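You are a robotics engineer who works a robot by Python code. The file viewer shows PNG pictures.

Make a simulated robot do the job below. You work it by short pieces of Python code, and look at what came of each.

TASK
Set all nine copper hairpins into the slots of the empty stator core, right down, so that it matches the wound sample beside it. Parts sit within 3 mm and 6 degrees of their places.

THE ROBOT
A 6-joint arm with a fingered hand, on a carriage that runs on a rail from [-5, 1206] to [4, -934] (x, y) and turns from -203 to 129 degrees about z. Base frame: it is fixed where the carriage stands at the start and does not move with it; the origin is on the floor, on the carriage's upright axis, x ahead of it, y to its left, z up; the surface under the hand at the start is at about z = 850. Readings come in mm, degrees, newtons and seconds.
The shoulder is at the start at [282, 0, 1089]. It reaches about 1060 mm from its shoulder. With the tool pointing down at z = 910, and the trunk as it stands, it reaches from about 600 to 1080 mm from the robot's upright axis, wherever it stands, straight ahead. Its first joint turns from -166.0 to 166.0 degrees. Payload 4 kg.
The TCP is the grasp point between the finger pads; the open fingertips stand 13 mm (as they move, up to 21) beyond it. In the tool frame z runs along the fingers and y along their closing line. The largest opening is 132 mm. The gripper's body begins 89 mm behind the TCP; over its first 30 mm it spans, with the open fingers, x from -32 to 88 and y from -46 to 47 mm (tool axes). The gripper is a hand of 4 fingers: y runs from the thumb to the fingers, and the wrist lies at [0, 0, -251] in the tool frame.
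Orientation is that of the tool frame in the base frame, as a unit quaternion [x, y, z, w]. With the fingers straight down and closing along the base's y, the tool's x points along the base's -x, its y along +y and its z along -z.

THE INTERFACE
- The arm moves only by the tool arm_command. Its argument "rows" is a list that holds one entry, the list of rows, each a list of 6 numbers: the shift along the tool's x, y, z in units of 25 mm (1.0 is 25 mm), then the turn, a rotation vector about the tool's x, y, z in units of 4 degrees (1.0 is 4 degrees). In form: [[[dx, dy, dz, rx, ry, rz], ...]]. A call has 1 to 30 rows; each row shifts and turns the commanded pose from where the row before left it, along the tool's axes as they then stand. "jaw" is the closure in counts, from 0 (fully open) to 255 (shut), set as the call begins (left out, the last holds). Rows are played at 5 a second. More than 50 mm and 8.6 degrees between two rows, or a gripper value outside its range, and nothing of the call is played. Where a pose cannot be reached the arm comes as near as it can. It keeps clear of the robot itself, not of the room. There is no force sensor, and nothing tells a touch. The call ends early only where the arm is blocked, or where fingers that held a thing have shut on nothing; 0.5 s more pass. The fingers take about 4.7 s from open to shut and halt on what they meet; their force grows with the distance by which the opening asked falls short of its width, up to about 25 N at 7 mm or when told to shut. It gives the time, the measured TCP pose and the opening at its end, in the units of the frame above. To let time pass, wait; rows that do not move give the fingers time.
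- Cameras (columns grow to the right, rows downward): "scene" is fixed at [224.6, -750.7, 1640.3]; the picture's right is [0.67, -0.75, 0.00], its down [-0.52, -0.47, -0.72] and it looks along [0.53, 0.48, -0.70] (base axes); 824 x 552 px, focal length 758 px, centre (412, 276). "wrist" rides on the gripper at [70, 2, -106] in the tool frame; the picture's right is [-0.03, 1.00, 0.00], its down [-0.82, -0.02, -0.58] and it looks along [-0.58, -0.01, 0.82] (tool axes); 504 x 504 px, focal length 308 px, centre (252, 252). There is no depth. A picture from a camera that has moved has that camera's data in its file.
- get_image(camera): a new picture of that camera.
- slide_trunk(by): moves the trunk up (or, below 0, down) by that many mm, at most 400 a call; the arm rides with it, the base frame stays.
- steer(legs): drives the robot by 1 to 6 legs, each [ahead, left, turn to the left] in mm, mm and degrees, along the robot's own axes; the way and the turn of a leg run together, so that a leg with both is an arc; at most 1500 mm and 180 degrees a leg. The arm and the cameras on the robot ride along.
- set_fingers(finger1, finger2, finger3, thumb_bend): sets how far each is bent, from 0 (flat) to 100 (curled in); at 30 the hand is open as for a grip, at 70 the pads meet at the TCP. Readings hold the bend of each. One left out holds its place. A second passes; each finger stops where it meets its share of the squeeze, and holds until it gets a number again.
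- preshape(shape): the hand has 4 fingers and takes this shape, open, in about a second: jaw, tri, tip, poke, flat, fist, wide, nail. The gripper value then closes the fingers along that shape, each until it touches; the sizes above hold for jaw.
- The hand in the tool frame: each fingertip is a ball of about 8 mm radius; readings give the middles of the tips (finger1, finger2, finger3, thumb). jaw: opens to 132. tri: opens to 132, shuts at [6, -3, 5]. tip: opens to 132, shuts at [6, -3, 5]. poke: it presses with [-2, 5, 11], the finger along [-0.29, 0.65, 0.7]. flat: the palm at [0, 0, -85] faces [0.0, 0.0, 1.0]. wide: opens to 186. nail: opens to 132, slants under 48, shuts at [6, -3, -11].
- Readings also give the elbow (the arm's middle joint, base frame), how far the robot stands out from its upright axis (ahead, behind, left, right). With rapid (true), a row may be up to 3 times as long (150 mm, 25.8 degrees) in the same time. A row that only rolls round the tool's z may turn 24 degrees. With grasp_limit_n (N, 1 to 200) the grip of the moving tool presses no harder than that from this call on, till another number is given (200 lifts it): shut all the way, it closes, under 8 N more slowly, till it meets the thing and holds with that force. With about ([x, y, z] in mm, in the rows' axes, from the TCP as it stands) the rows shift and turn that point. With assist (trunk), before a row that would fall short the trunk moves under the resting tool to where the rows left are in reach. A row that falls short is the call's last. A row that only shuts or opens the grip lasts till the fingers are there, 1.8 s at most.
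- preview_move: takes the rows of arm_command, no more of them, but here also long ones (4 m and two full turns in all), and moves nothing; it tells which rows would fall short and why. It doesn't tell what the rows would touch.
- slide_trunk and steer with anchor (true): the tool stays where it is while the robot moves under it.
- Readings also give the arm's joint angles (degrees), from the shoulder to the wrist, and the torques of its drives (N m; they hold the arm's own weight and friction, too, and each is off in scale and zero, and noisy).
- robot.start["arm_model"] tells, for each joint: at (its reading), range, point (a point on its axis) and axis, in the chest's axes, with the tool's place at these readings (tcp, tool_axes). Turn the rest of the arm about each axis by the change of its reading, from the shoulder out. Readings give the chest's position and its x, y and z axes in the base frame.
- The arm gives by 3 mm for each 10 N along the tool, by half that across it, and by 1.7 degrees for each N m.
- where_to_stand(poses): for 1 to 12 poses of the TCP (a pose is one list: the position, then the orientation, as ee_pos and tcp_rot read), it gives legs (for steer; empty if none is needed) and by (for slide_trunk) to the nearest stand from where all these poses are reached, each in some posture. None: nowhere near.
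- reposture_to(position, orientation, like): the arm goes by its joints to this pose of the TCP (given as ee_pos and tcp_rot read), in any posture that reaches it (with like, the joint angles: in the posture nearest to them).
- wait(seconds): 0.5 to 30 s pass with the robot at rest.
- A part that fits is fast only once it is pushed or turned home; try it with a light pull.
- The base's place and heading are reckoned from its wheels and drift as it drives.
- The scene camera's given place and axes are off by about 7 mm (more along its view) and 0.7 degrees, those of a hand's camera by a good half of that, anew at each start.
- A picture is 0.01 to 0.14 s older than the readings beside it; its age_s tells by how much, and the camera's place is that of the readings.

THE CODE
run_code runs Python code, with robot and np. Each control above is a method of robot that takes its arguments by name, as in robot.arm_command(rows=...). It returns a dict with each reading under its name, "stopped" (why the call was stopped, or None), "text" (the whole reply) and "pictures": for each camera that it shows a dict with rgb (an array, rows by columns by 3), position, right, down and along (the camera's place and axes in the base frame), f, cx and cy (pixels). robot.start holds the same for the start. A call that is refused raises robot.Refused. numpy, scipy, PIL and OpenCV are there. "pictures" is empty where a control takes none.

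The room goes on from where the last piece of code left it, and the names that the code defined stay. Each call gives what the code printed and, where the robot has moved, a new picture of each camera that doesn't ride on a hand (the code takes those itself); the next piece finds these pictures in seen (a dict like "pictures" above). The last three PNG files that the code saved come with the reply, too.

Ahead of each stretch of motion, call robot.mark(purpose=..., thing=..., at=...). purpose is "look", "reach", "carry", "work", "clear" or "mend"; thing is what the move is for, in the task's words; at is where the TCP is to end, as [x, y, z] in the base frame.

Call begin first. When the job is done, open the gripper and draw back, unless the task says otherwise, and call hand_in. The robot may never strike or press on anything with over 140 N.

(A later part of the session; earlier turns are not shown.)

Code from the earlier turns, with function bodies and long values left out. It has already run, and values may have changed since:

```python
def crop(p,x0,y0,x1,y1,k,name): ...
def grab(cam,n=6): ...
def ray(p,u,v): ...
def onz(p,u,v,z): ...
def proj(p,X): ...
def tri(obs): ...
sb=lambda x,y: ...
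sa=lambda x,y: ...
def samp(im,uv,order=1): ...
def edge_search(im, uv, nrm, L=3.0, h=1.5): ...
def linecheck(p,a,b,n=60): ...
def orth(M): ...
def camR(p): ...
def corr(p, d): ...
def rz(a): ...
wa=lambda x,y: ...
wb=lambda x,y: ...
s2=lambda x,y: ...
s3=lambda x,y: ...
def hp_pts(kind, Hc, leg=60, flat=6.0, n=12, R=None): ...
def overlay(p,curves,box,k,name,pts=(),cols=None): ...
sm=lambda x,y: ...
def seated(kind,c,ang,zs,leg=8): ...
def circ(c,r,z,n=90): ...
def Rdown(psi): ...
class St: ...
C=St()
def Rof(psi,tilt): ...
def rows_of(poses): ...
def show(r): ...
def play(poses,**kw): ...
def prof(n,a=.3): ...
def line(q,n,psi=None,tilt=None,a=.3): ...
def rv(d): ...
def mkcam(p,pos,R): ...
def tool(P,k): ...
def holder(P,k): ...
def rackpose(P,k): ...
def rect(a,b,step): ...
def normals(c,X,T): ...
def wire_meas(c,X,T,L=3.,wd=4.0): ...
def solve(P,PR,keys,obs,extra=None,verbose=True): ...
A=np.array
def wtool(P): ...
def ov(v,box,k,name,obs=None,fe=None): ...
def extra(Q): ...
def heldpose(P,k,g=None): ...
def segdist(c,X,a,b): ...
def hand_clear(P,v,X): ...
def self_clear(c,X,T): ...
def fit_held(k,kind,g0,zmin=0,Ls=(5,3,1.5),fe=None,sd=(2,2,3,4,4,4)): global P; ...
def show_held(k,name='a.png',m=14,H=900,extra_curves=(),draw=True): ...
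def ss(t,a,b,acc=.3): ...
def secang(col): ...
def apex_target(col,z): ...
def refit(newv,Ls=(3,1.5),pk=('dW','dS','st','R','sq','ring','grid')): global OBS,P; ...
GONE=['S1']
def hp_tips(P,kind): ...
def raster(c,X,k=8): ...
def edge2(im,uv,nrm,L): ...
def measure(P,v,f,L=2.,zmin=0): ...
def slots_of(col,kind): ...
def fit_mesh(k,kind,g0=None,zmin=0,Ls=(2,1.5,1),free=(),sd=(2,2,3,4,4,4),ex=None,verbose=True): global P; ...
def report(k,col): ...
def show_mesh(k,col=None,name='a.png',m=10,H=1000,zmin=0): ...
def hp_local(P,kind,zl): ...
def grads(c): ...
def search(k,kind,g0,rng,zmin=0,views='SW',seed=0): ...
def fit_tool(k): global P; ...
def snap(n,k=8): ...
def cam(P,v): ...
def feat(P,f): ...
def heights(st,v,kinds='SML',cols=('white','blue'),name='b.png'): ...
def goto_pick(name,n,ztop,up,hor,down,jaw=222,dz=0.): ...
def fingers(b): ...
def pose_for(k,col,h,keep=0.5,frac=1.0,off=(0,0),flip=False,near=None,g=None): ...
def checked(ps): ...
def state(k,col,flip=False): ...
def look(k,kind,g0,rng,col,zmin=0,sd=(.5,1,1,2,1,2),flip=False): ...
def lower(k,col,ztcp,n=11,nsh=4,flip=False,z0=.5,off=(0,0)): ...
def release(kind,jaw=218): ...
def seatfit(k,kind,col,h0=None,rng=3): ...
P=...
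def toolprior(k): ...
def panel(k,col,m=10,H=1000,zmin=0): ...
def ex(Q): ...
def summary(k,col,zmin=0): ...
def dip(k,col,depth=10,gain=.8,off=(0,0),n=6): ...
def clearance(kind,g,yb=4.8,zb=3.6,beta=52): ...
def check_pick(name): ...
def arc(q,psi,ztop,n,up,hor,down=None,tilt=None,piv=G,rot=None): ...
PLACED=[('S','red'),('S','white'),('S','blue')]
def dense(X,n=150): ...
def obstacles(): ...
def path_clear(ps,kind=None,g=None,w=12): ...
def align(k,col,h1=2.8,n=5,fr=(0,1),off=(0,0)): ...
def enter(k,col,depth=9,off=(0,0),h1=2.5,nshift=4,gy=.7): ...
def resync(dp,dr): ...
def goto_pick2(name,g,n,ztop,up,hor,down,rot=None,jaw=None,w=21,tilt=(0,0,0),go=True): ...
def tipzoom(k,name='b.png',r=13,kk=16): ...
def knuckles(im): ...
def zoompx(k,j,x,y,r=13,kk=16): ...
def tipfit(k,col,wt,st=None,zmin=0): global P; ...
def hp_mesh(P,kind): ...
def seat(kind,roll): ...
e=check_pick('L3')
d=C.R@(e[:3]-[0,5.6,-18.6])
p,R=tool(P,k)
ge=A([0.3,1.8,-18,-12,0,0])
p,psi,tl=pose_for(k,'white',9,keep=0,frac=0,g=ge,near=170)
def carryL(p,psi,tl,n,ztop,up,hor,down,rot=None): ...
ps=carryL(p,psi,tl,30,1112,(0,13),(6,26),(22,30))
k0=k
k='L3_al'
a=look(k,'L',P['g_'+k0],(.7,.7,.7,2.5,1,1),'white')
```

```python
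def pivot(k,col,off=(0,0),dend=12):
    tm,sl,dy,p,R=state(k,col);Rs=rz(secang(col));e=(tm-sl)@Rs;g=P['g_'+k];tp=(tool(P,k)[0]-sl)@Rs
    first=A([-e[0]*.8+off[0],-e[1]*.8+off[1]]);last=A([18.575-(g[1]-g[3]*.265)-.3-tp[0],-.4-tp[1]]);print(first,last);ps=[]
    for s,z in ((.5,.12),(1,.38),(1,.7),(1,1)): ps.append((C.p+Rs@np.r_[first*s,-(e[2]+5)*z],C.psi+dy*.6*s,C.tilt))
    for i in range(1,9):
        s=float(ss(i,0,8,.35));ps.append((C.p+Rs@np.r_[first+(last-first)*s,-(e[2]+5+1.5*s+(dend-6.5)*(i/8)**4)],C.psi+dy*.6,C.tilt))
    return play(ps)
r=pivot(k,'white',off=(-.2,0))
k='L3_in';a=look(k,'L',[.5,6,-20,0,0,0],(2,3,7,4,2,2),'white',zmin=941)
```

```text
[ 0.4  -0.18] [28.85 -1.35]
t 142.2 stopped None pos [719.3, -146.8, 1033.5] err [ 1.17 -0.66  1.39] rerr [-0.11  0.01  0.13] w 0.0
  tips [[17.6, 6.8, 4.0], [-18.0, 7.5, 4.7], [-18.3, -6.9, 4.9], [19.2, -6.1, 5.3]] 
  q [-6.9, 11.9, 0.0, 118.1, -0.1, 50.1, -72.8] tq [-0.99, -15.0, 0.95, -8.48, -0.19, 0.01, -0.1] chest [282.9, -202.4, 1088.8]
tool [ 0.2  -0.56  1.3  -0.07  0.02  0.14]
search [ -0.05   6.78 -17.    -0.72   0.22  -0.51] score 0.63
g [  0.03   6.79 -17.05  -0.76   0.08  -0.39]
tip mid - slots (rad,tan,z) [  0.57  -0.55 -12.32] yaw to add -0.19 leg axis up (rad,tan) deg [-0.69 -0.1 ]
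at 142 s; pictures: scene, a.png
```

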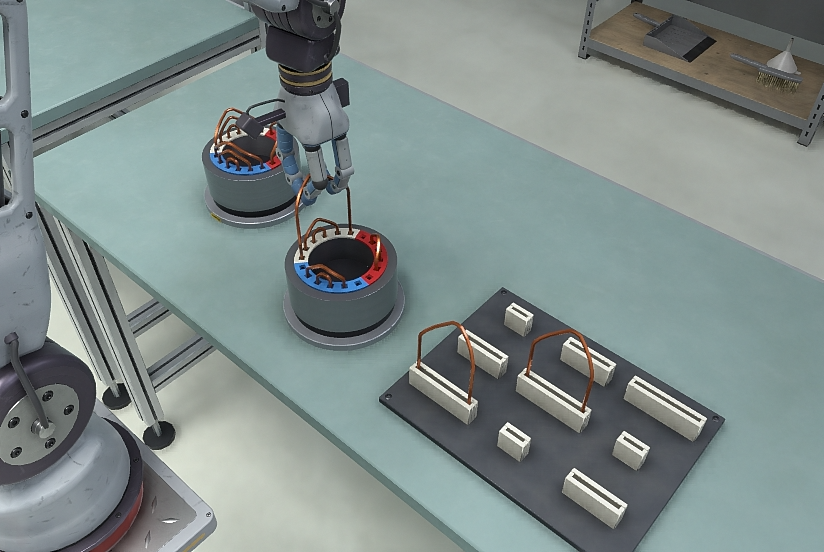

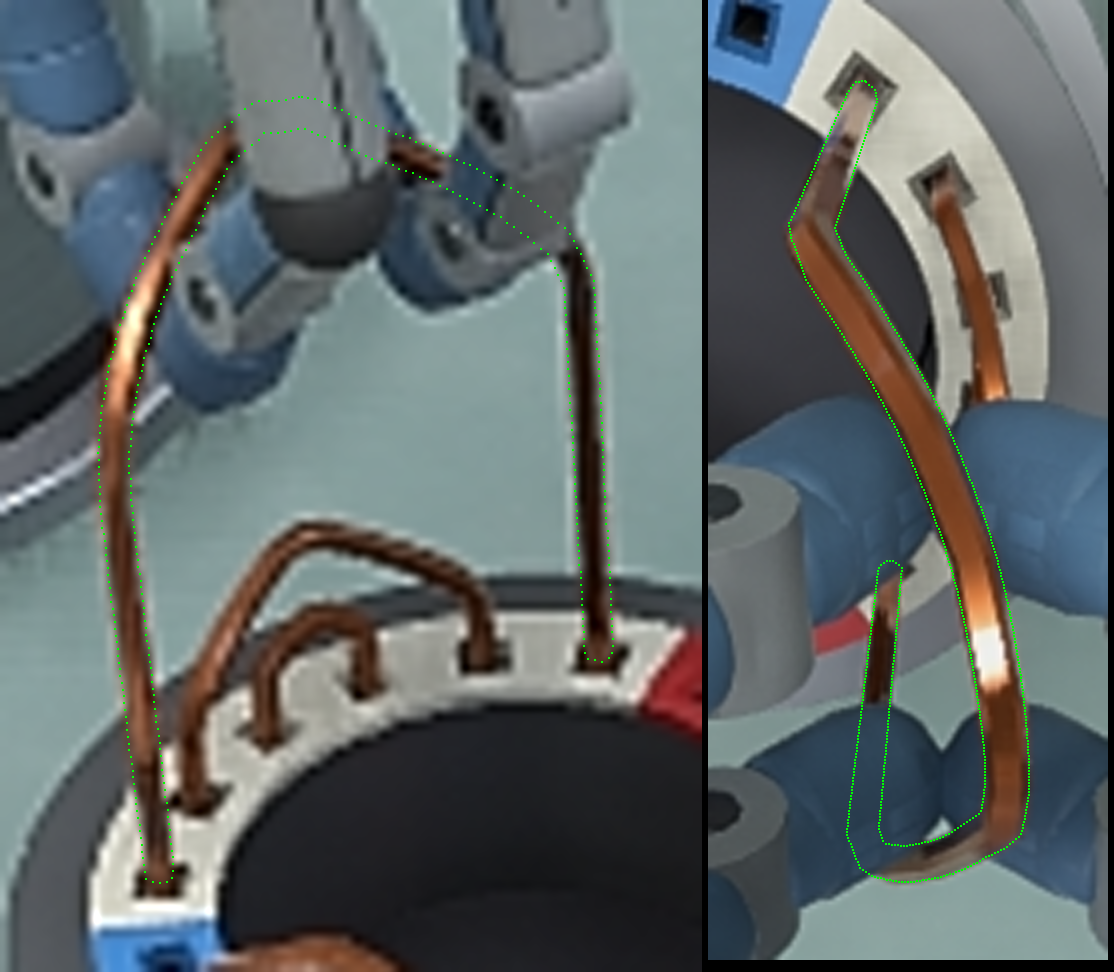

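```python
for z in (976,978,979,980,982): print(z,clearance('M',A([0,6.5,z-971.7,0,0,0]),yb=7,zb=5))
zr=[z for z in np.arange(976,986,.5) if clearance('M',A([0,6.5,z-971.7,0,0,0]),yb=7,zb=5).min()>1.8][0];print(zr)
r=lower(k,'white',zr-.7,n=10,nsh=3,z0=0)
if r['stopped'] is None:
    robot.mark(purpose='clear',thing='large copper hairpin',at=C.p.tolist());r=play([(C.p,C.psi,C.tilt)]*2,jaw=206);seatfit('L3_rel','L','white',rng=6)
```

```text
976 [-1.48  4.32]
978 [0.05 5.49]
979 [0.82 6.11]
980 [1.6  6.73]
982 [3.17 8.03]
980.5
shift [-0.6   0.84  0.  ]
t 144.6 stopped None pos [718.9, -146.1, 980.4] err [ 1.37 -0.79  0.6 ] rerr [-0.1   0.12  0.13] w 0.0
  tips [[17.6, 6.8, 4.0], [-18.0, 7.5, 4.7], [-18.3, -6.9, 4.9], [19.2, -6.1, 5.3]] 
  q [-7.0, 16.4, 0.0, 121.5, -0.1, 42.1, -72.7] tq [-0.78, -15.59, 1.04, -7.65, -0.3, 0.01, -0.1] chest [282.8, -202.4, 1088.8]
t 145.8 stopped None pos [718.9, -146.2, 980.3] err [ 1.37 -0.89  0.5 ] rerr [-0.11  0.01  0.13] w 24.7
  tips [[17.9, 19.7, 4.4], [-17.8, 21.5, 5.4], [-18.5, -20.5, 5.9], [18.4, -20.3, 6.4]] 
  q [-7.0, 16.4, 0.0, 121.5, -0.1, 42.1, -72.7] tq [-0.73, -16.07, 0.92, -7.62, -0.32, 0.08, -0.09] chest [282.8, -202.4, 1088.8]
search [ 0.06  7.27 -6.15 -0.23 -0.12 -0.26] score 0.57
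apex over the core [ 0.7  -0.27 46.28]
at 146 s; pictures: scene, a.png
```

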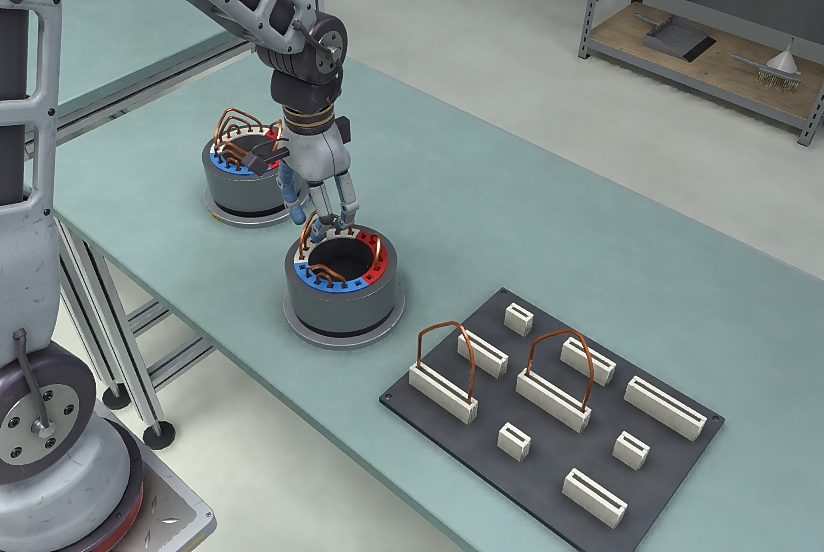

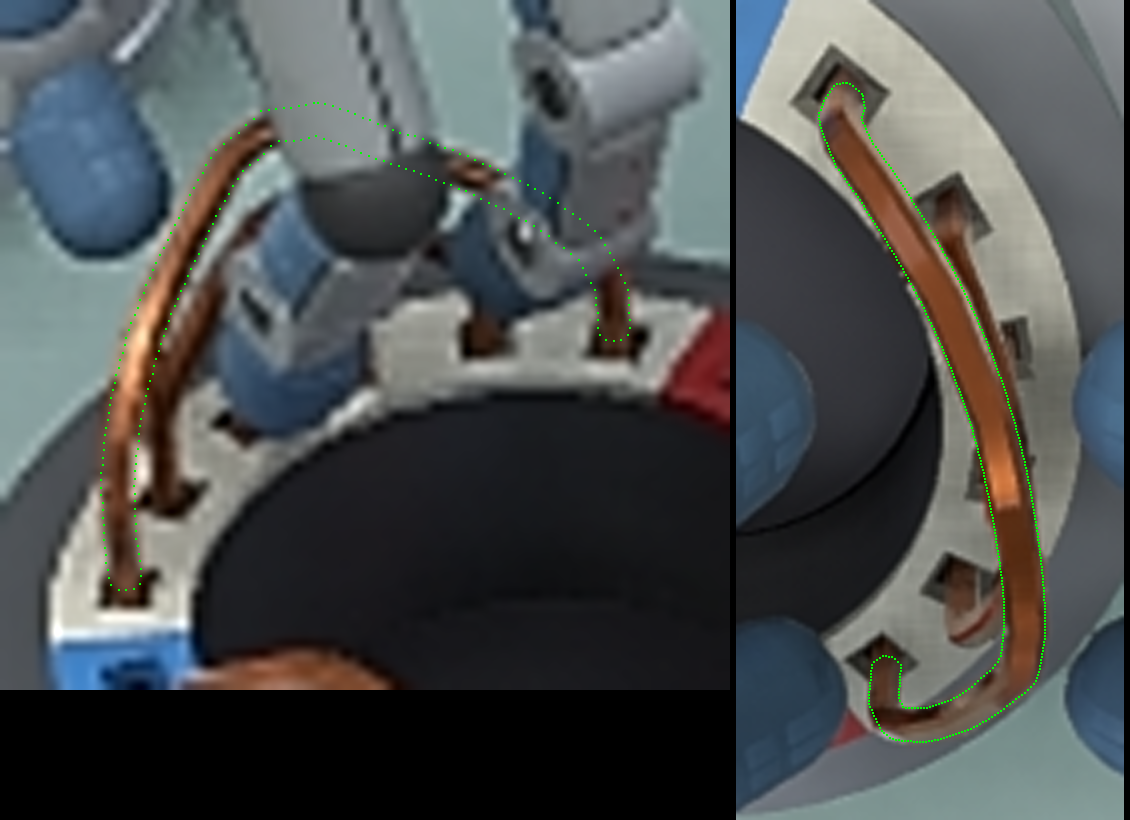

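```python
PLACED.append(('L','white'))
goto_pick2('L1',[0.6,5.8,-19],20,1026,(0,5),(2,16),(13.5,20))
e=check_pick('L1')
```

```text
finger clearance [ 6  6  9 16 23 29 41 41 48 59 48 35 32 29 25 15  8  6  7 10]
max row [0.9  1.   0.53 0.   0.   2.03]
t 150.1 stopped None pos [686.5, -402.7, 964.6] err [ 1.09 -0.1  -0.57] rerr [ 0.32 -0.16 -0.01] w 24.8
  tips [[17.9, 19.7, 4.4], [-17.8, 21.5, 5.4], [-18.5, -20.5, 5.9], [18.4, -20.3, 6.4]] 
  q [27.0, 19.0, 0.0, 120.6, 0.4, 40.5, -27.2] tq [-1.35, -17.65, 0.87, -7.34, -0.32, 0.06, -0.08] chest [282.8, -202.4, 1088.8]
dW [ 0.37 -2.12  0.03  0.26 -0.12 -0.36]
st [ 710.22 -190.25  939.89 -109.67]
grid [ 751.77 -509.75  891.57    0.33   79.78  107.9 ]
t_L1_at [-0.21  0.18 -0.09  0.31 -0.09 -0.02]
apex in tool [  0.28   6.78 -19.39] rot [ 1.27 -0.28 -0.08]
at 150 s; pictures: scene, a.png
```

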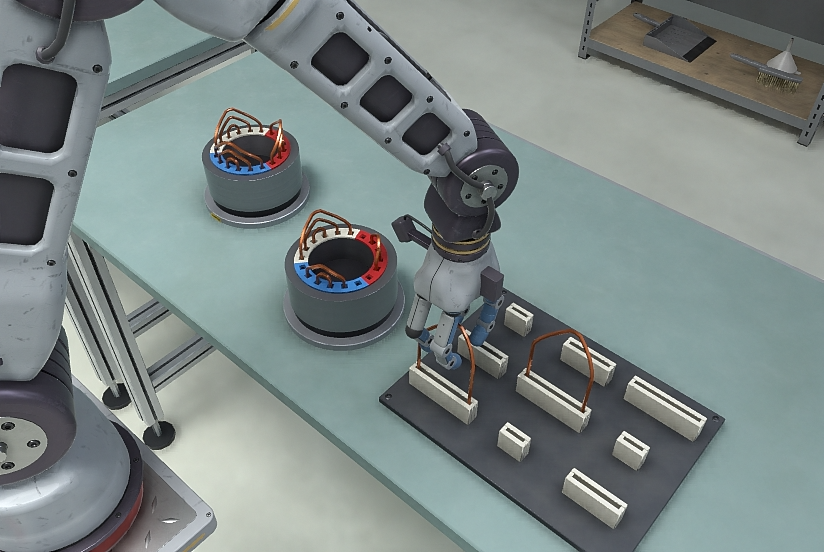

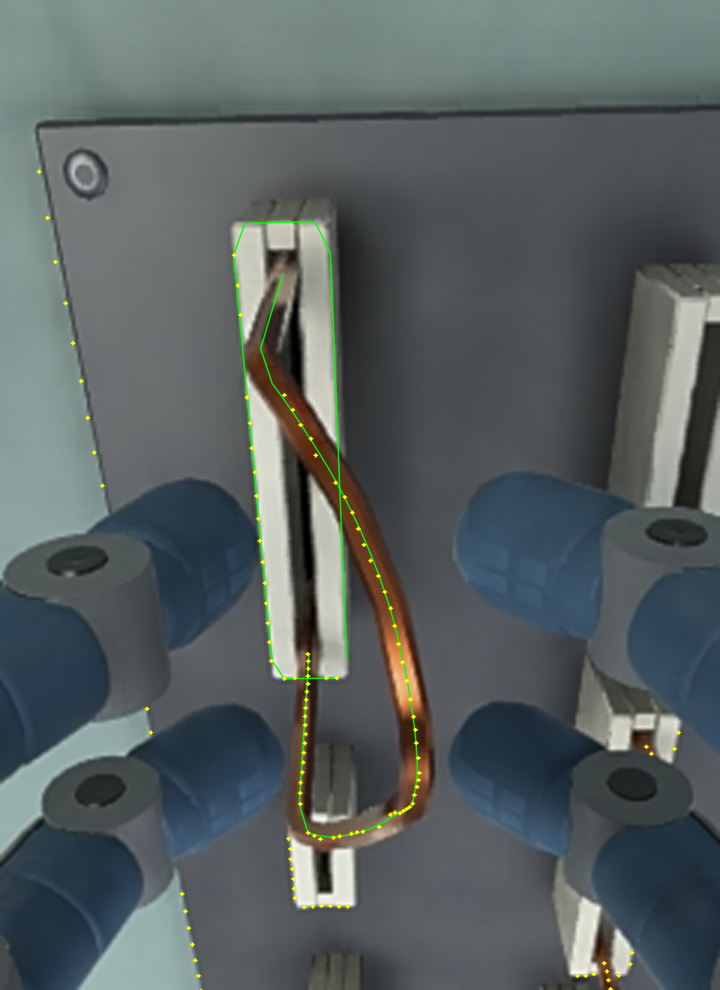

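```python
r=fingers(71);GONE.append('L1');ty=A(r['fingertips'])[:,1]
k='L1_grip';a=look(k,'L',e,(2,2,3,2,1.5,2),None,zmin=893);print(knuckles(a['W']['f32']))
ge=A([0.6,2.5,-17.5,-15,-.5,-.4]);p,psi,tl=pose_for(k,'red',7,keep=0,frac=0,g=ge,near=50);p=p-[.4,.4,.5];print(p,psi,tl)
ps=carryL(p,psi,tl,26,1102,(0,12),(6,20),(18,26));path_clear(ps,'L',ge,w=7);checked(ps)
```

```text
t 151.1 stopped None pos [686.5, -402.7, 964.8] err [ 1.09 -0.1  -0.37] rerr [ 0.32 -0.16 -0.01] w 0.0
  tips [[18.5, 7.7, 5.3], [-18.9, 7.8, 3.3], [-18.2, -6.5, 4.0], [17.9, -5.8, 4.5]] 
  q [27.0, 18.9, 0.0, 120.6, 0.4, 40.5, -27.2] tq [-1.0, -17.04, 1.26, -7.84, -0.26, 0.07, -0.11] chest [282.8, -202.4, 1088.8]
  bend [70.0, 70.0, 70.0, 70.0]
tool [-0.17  0.27  0.01  0.29 -0.1   0.  ]
search [ -0.47   6.84 -18.55   1.23  -0.12   0.21] score 0.60
g [ -0.4    6.74 -18.7    1.1   -0.09   0.15]
[324.08 315.53 188.21 193.45]
[ 723.37 -201.12 1052.19] 50.00432974599669 [0. 0. 0.]
finger clearance [ 63  64  67  73  85  98 109 121 136 152 156 145 134 126 120 116 116 112 108 102  94  86  78  71  66  65]
hairpin clearance [58 57 54 54 57 63 64 66 72 76 68 60 47 34 23 21 23 30 36 34 28 22 17 13  8  6]
max row [0.85 0.32 0.65 0.   0.   1.03]
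at 151 s; pictures: scene, a.png
```

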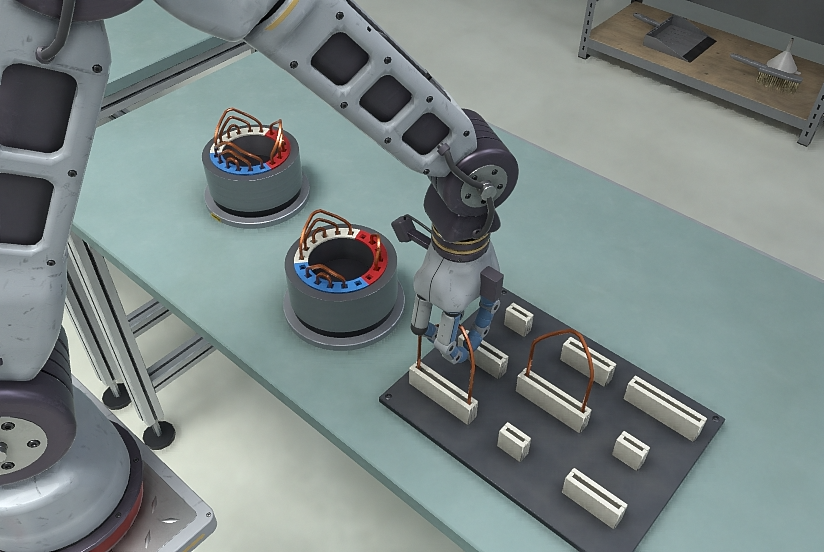

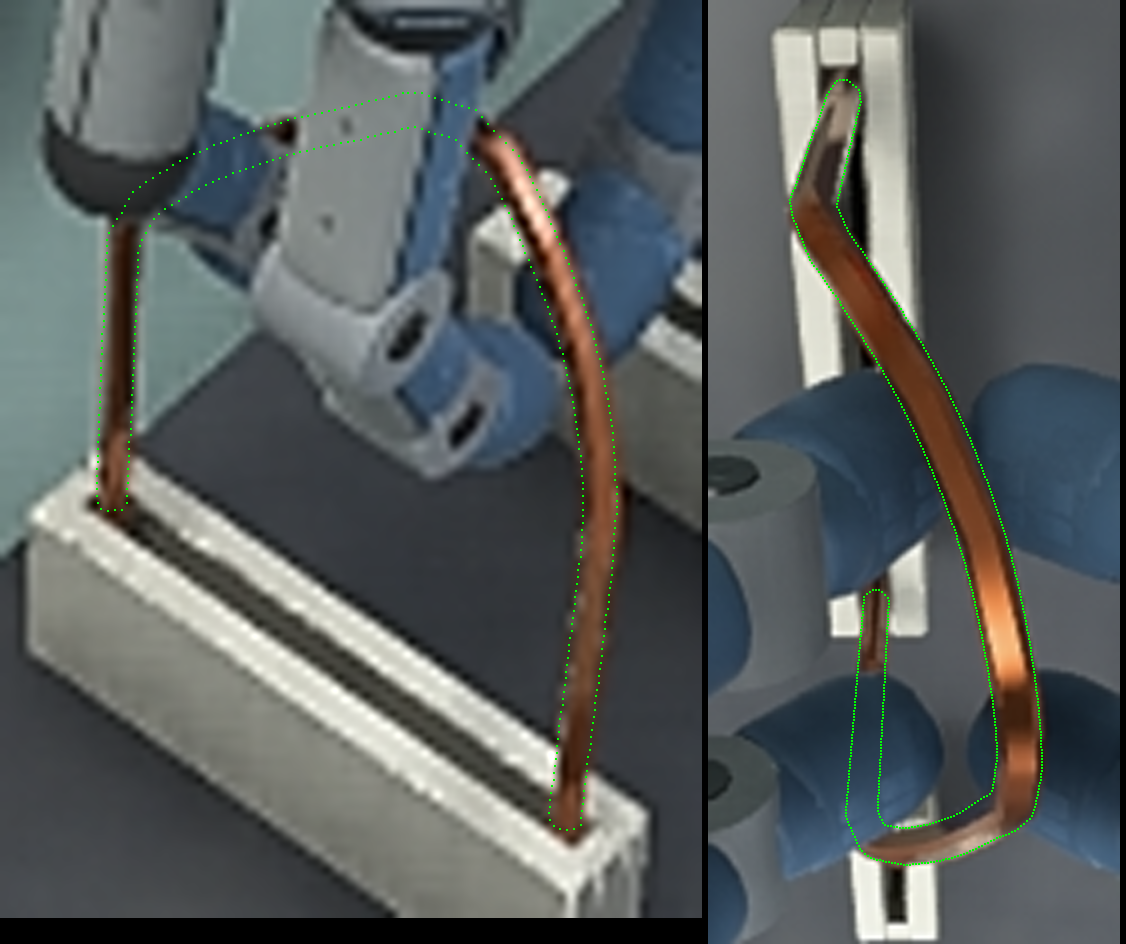

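```python
w=grab('wrist',4);kn=knuckles(w['f32']);print(kn,w['age_s'])
if kn[1]-kn[2]>122:
    r=robot.wait(seconds=.5);C.last=r;show(r);w=grab('wrist',4);print(knuckles(w['f32']))
crop(w,170,165,335,330,5,'a.png')
```

```text
[324.08 315.56 188.21 193.45] 0.085
t 151.6 stopped None pos [686.5, -402.7, 964.8] err [ 1.09 -0.1  -0.37] rerr [ 0.32 -0.16 -0.01] w 0.0
  tips [[18.5, 7.7, 5.3], [-18.6, 7.0, 3.2], [-17.6, -6.9, 3.8], [17.5, -6.7, 4.5]] 
  q [27.0, 18.9, 0.0, 120.6, 0.4, 40.5, -27.2] tq [-0.93, -16.71, 0.92, -7.52, -0.28, 0.03, -0.09] chest [282.8, -202.4, 1088.8]
[320.49 310.36 190.42 192.6 ]
at 152 s; pictures: scene, a.png
```

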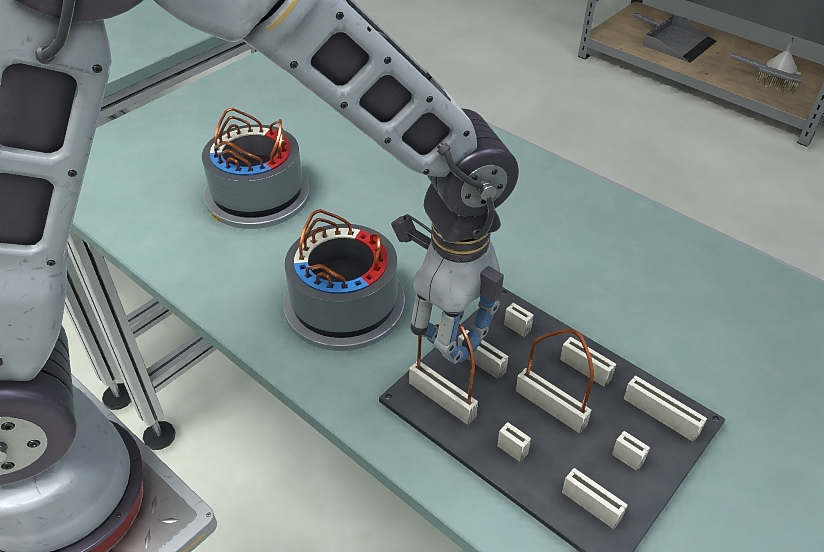

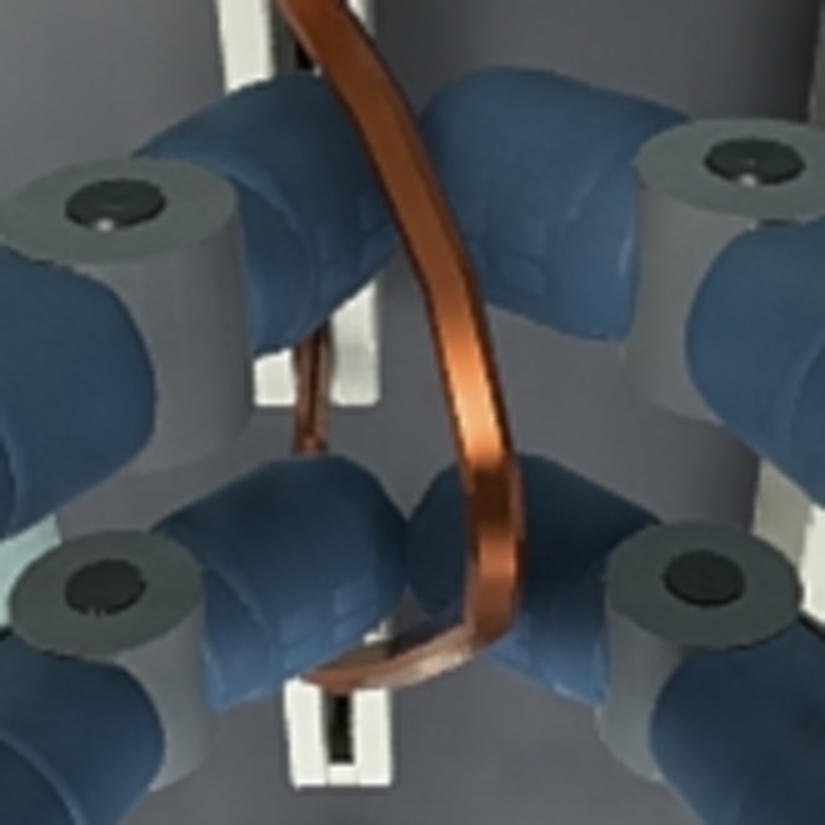

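```python
robot.mark(purpose='carry',thing='large copper hairpin',at=[745.,-219.,980.])
r=play(ps)
k='L1_hov';a=look(k,'L',ge,(2,2,2,4,4,3),'red');tipzoom(k);print(knuckles(a['W']['f32']));report(k,'red')
```

```text
t 157.0 stopped None pos [725.1, -202.0, 1051.2] err [ 1.73 -0.88 -0.99] rerr [ 0.04 -0.36  0.15] w 0.0
  tips [[18.5, 7.5, 3.9], [-18.6, 7.0, 3.2], [-17.6, -6.9, 3.8], [17.5, -6.7, 4.5]] 
  q [0.3, 10.5, 0.0, 116.6, 0.1, 52.6, 39.9] tq [-0.51, -15.35, 0.94, -8.88, -0.18, -0.02, -0.08] chest [282.9, -202.4, 1088.8]
tool [ 0.66  0.12  0.06  0.04 -0.26  0.19]
search [  0.14   1.81 -18.09 -15.68   0.24   0.12] score 0.55
g [  0.12   1.82 -17.97 -15.65   0.16  -0.02]
tip mid - slots (rad,tan,z) [1.47 1.34 7.28] yaw to add 0.09 leg axis up (rad,tan) deg [-15.58  -0.27]
[319.06 310.01 190.43 192.49]
tips - slots (radial, tangential, z): [1.53 1.33 7.49] [1.41 1.35 7.06] 
apex [-32.59   0.71 130.38] rot (about radial, tangential, z) [  0.29 -15.78  -0.13]
at 157 s; pictures: scene, a.png, b.png
```

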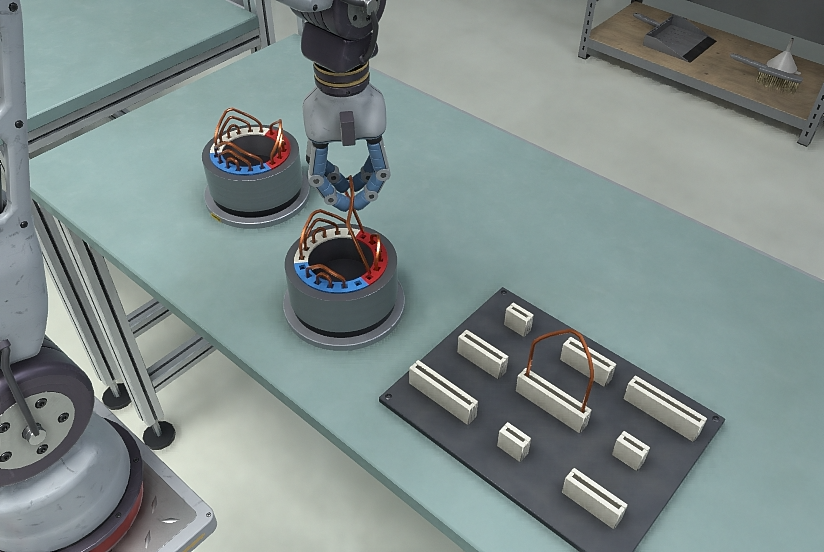

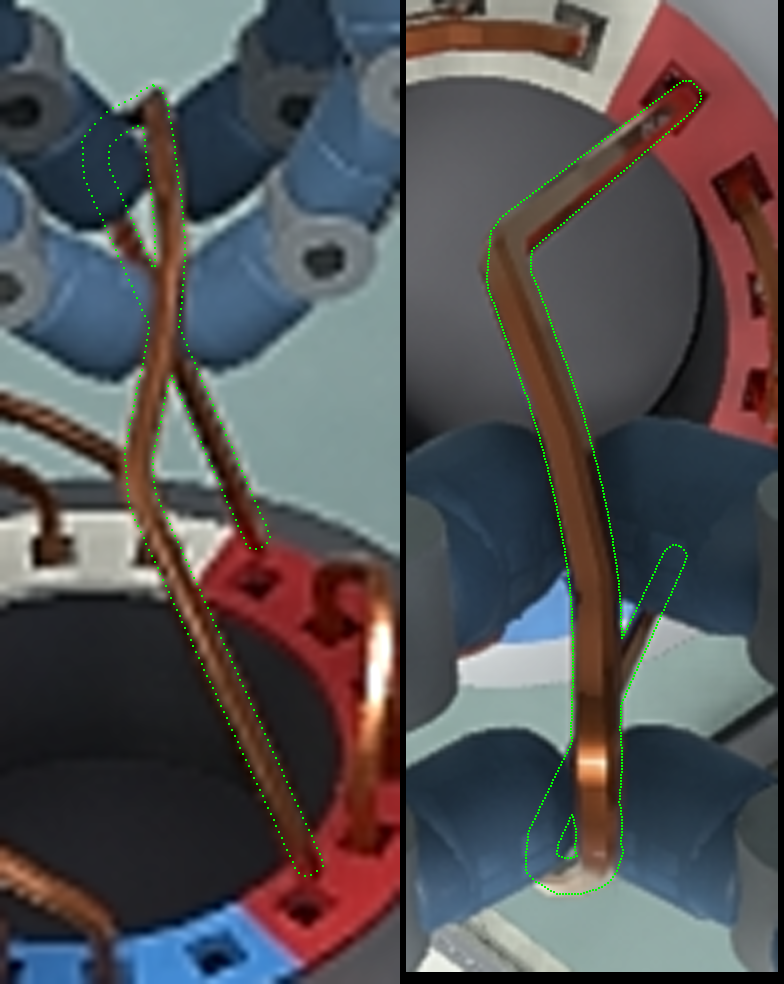

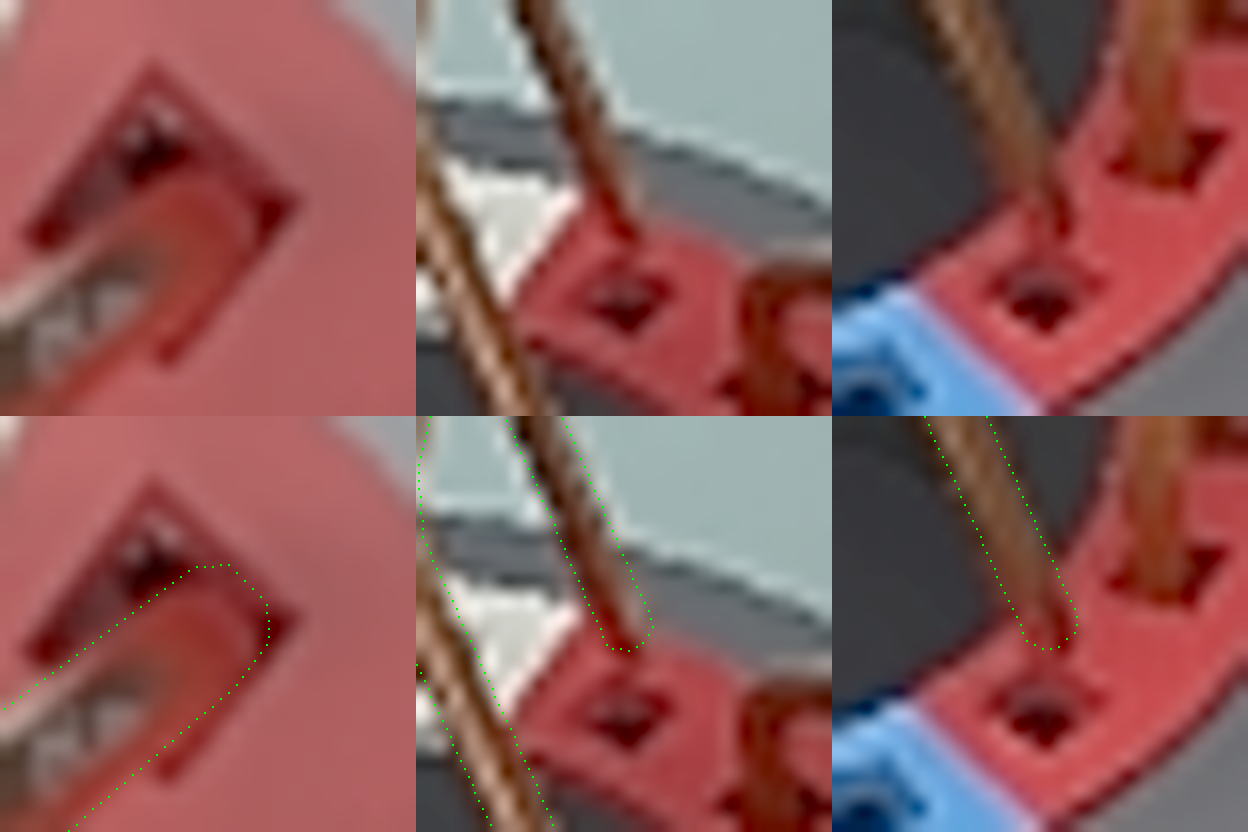

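```python
r=enter(k,'red',depth=None,h1=2,nshift=5,off=(-.2,.7))
k0=k;k='L1_al';a=look(k,'L',P['g_'+k0]+[0,0,0,0,-.3,0],(.7,.7,.7,2.5,1,1),'red');tipzoom(k);report(k,'red')
```

```text
t 158.7 stopped None pos [722.4, -202.8, 1048.1] err [ 0.73 -2.24  1.19] rerr [ 0.04 -0.36  0.09] w 0.0
  tips [[18.5, 7.5, 3.9], [-18.6, 7.0, 3.2], [-17.6, -6.9, 3.8], [17.5, -6.7, 4.5]] 
  q [0.3, 10.5, 0.0, 117.3, 0.1, 51.8, 39.9] tq [-1.05, -14.34, 0.71, -8.81, -0.24, -0.02, -0.07] chest [282.8, -202.4, 1088.8]
tool [ 0.35 -0.52  0.68  0.05 -0.31  0.13]
search [  0.2    1.87 -17.89 -15.16  -0.2   -0.01] score 0.54
g [  0.2    1.93 -17.82 -15.16  -0.24  -0.  ]
tip mid - slots (rad,tan,z) [-0.91 -0.69  2.35] yaw to add 0.15 leg axis up (rad,tan) deg [-15.14   0.07]
tips - slots (radial, tangential, z): [-0.81 -0.7   2.33] [-1.02 -0.68  2.37] 
apex [-33.99  -0.59 125.57] rot (about radial, tangential, z) [ -0.05 -15.32  -0.15]
at 159 s; pictures: scene, a.png, b.png
```

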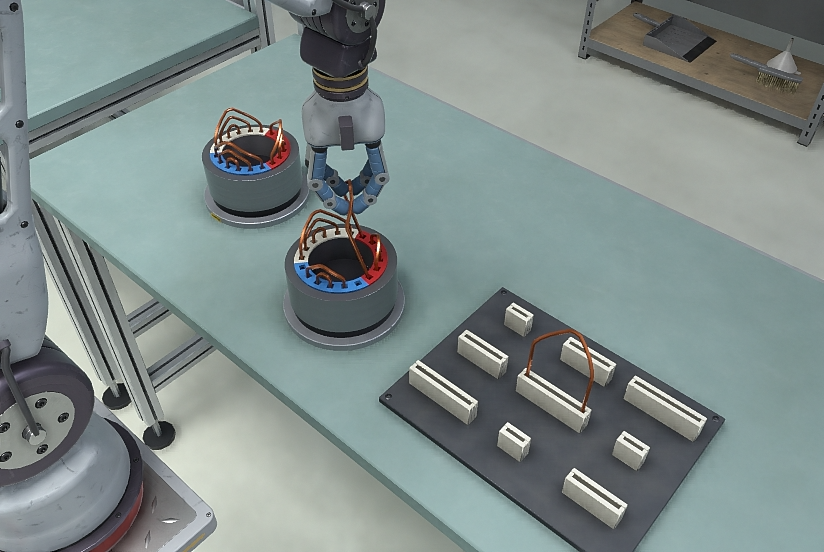

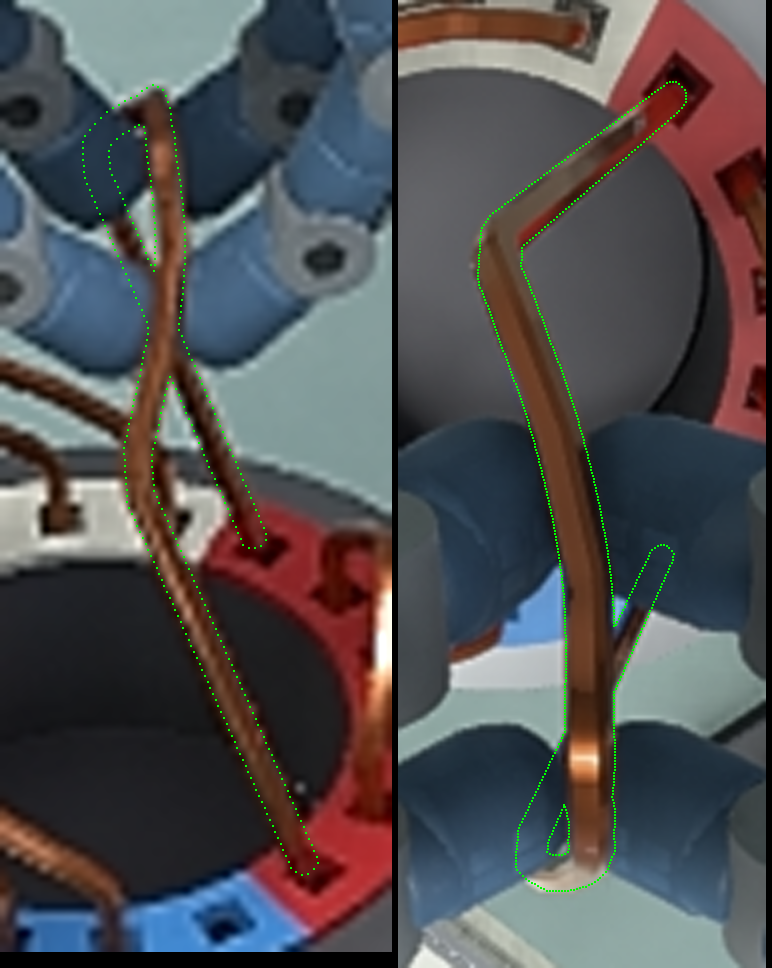

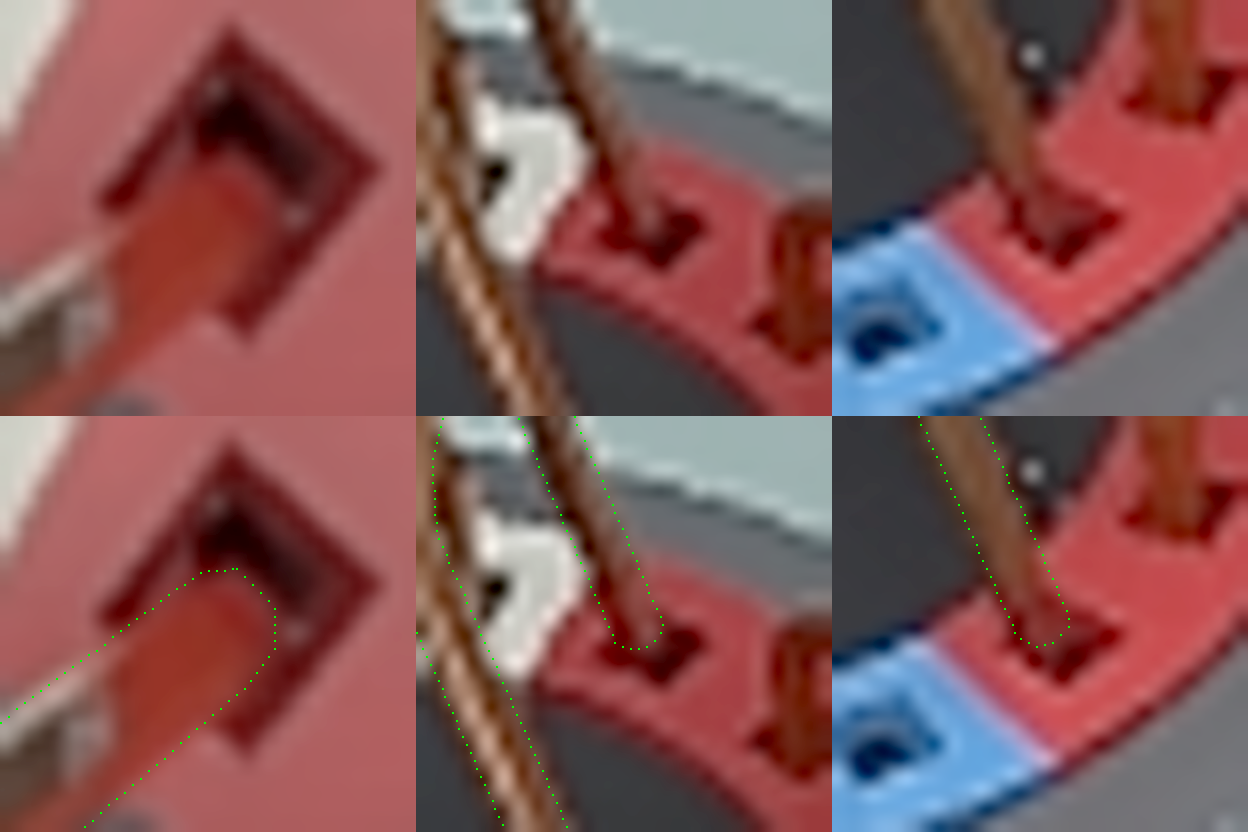

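```python
r=pivot(k,'red',off=(0,.2))
k='L1_in';a=look(k,'L',[.3,6,-20,0,0,0],(2,3,7,4,2,2),'red',zmin=941)
```

```text
[0.73 0.75] [29.62  0.33]
t 162.0 stopped None pos [746.5, -219.4, 1034.1] err [ 1.82 -0.18  1.54] rerr [ 0.04 -0.36  0.  ] w 0.0
  tips [[18.5, 7.5, 3.9], [-17.7, 6.3, 5.7], [-18.2, -8.1, 4.2], [17.5, -6.7, 4.5]] 
  q [2.6, 14.4, 0.0, 114.5, 0.1, 50.9, 37.6] tq [-1.21, -16.47, 1.18, -8.75, -0.36, -0.01, -0.05] chest [282.8, -202.4, 1088.8]
tool [ 0.45 -0.2   1.04  0.05 -0.24  0.02]
search [  0.36   5.96 -17.02  -0.31  -1.02   0.14] score 0.54
g [ -0.1    6.   -17.13  -0.3   -0.21   0.27]
tip mid - slots (rad,tan,z) [  0.47  -0.24 -11.9 ] yaw to add 0.43 leg axis up (rad,tan) deg [-0.42  0.02]
at 162 s; pictures: scene, a.png
```

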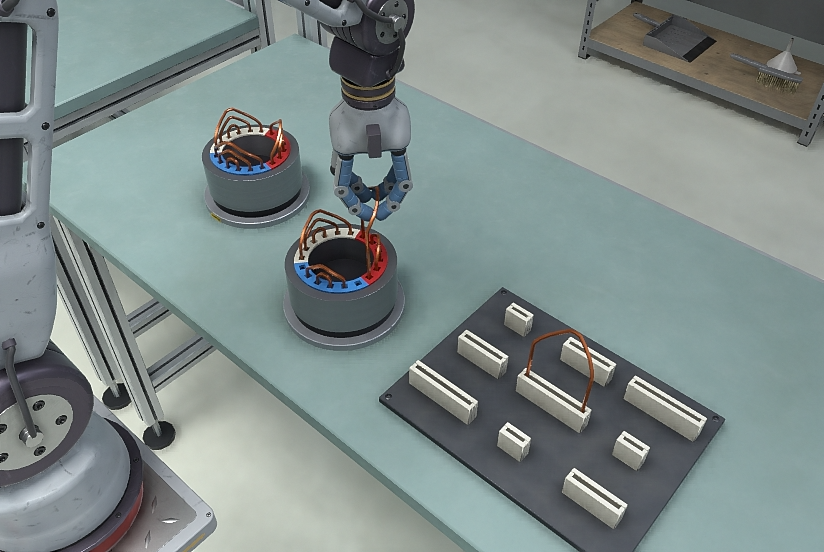

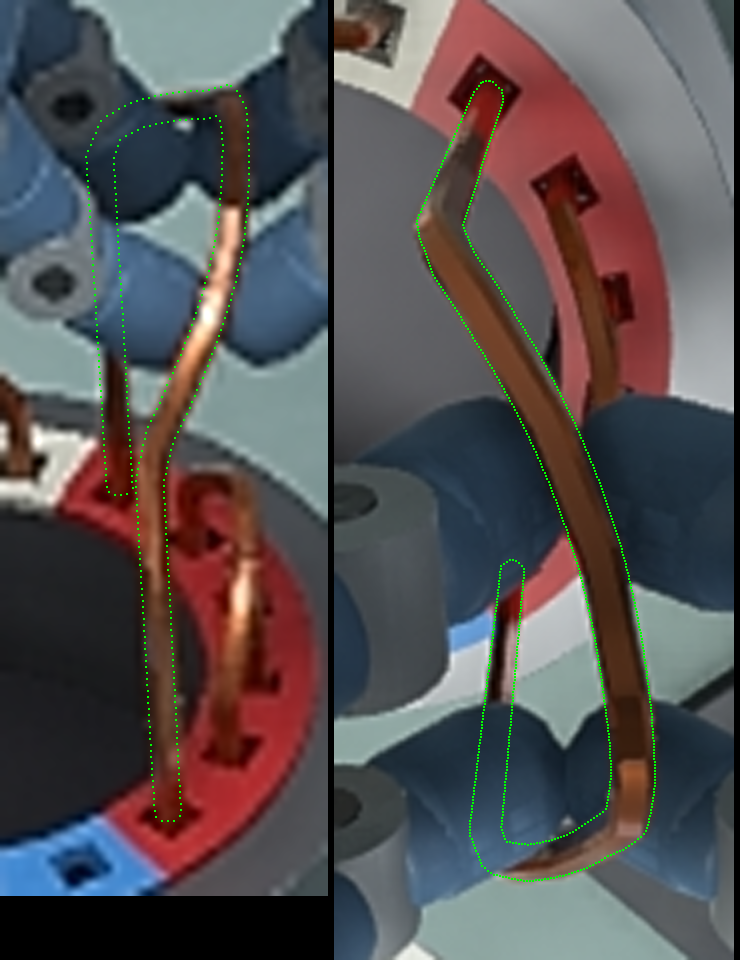

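```python
r=lower(k,'red',980,n=10,nsh=3,z0=0)
if r['stopped'] is None:
    robot.mark(purpose='clear',thing='large copper hairpin',at=C.p.tolist());r=play([(C.p,C.psi,C.tilt)]*2,jaw=206);seatfit('L1_rel','L','red',rng=6)
```

```text
shift [ 0.39 -0.06  0.  ]
t 164.3 stopped None pos [746.1, -219.2, 981.3] err [1.03 0.08 1.3 ] rerr [ 0.04 -0.36  0.  ] w 0.0
  tips [[18.5, 7.5, 3.9], [-18.2, 7.3, 3.8], [-18.2, -8.1, 4.2], [17.5, -6.7, 4.5]] 
  q [2.6, 18.8, 0.0, 117.7, 0.1, 43.2, 37.6] tq [-0.76, -17.23, 0.79, -8.27, -0.27, -0.01, -0.03] chest [282.9, -202.4, 1088.8]
t 165.2 stopped None pos [746.0, -219.2, 981.6] err [0.93 0.08 1.6 ] rerr [ 0.04 -0.36  0.  ] w 25.8
  tips [[17.6, 20.7, 4.6], [-17.8, 20.2, 5.7], [-18.1, -20.4, 5.4], [17.6, -20.3, 5.1]] 
  q [2.5, 18.8, 0.0, 117.7, 0.1, 43.2, 37.6] tq [-0.88, -16.99, 0.97, -8.21, -0.3, 0.02, -0.07] chest [282.8, -202.4, 1088.8]
search [-0.01  6.75 -5.6   0.19 -0.25 -0.19] score 0.63
apex over the core [ 0.64  0.05 46.62]
at 165 s; pictures: scene, a.png
```

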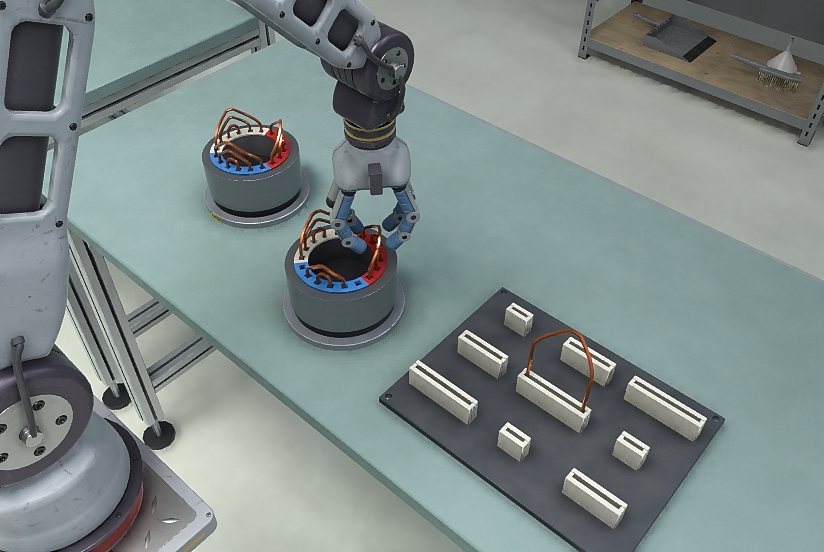

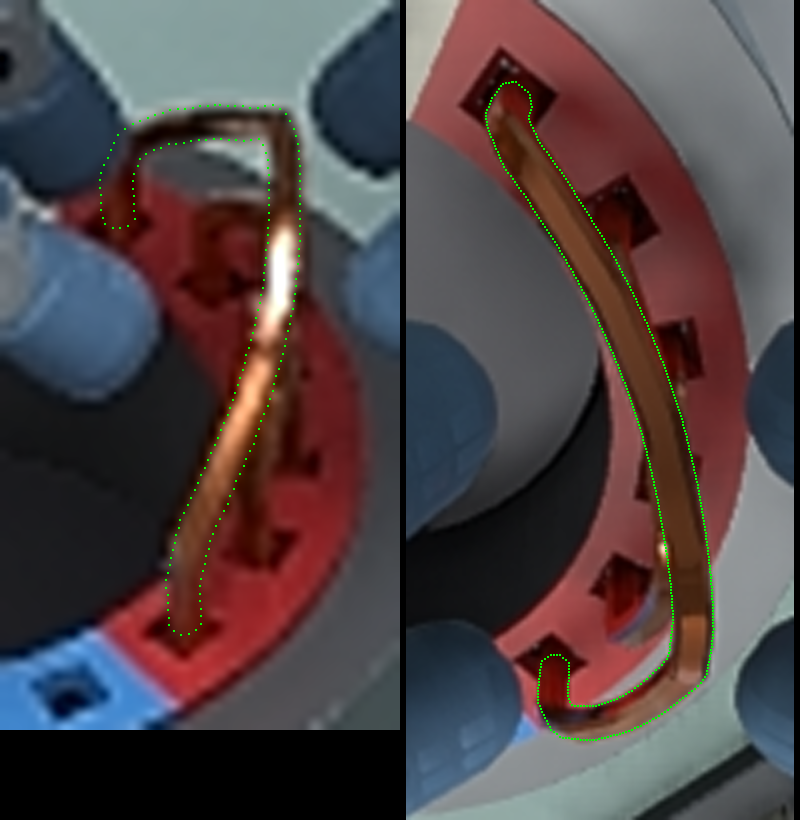

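```python
PLACED.append(('L','red'))
goto_pick2('L2',[1.0,5.8,-19],19,1024,(0,5),(2,15),(12.5,19))
e=check_pick('L2')
```

```text
finger clearance [ 6  6 10 19 21 25 41 67 83 61 42 29 25 23 14  7  6  7 10]
max row [1.23 0.73 0.52 0.   0.   1.1 ]
t 169.3 stopped None pos [767.0, -511.3, 966.1] err [ 0.93 -0.89  0.94] rerr [ 0.16  0.16 -0.17] w 26.0
  tips [[17.6, 20.7, 4.6], [-18.3, 20.5, 5.1], [-18.0, -20.8, 5.7], [17.6, -20.3, 5.1]] 
  q [33.1, 32.2, 0.0, 97.4, 0.0, 50.5, -32.7] tq [-0.8, -23.46, 0.84, -8.3, -0.25, 0.05, -0.09] chest [282.9, -202.4, 1088.8]
dW [ 0.38 -2.13  0.03  0.25 -0.12 -0.36]
st [ 710.22 -190.25  939.89 -109.66]
grid [ 751.78 -509.72  891.58    0.33   79.78  107.88]
t_L2_at [ 0.3  -1.25  0.77  0.06  0.11 -0.22]
apex in tool [  2.03   6.07 -18.56] rot [ 1.08 -0.01 -0.28]
at 169 s; pictures: scene, a.png
```

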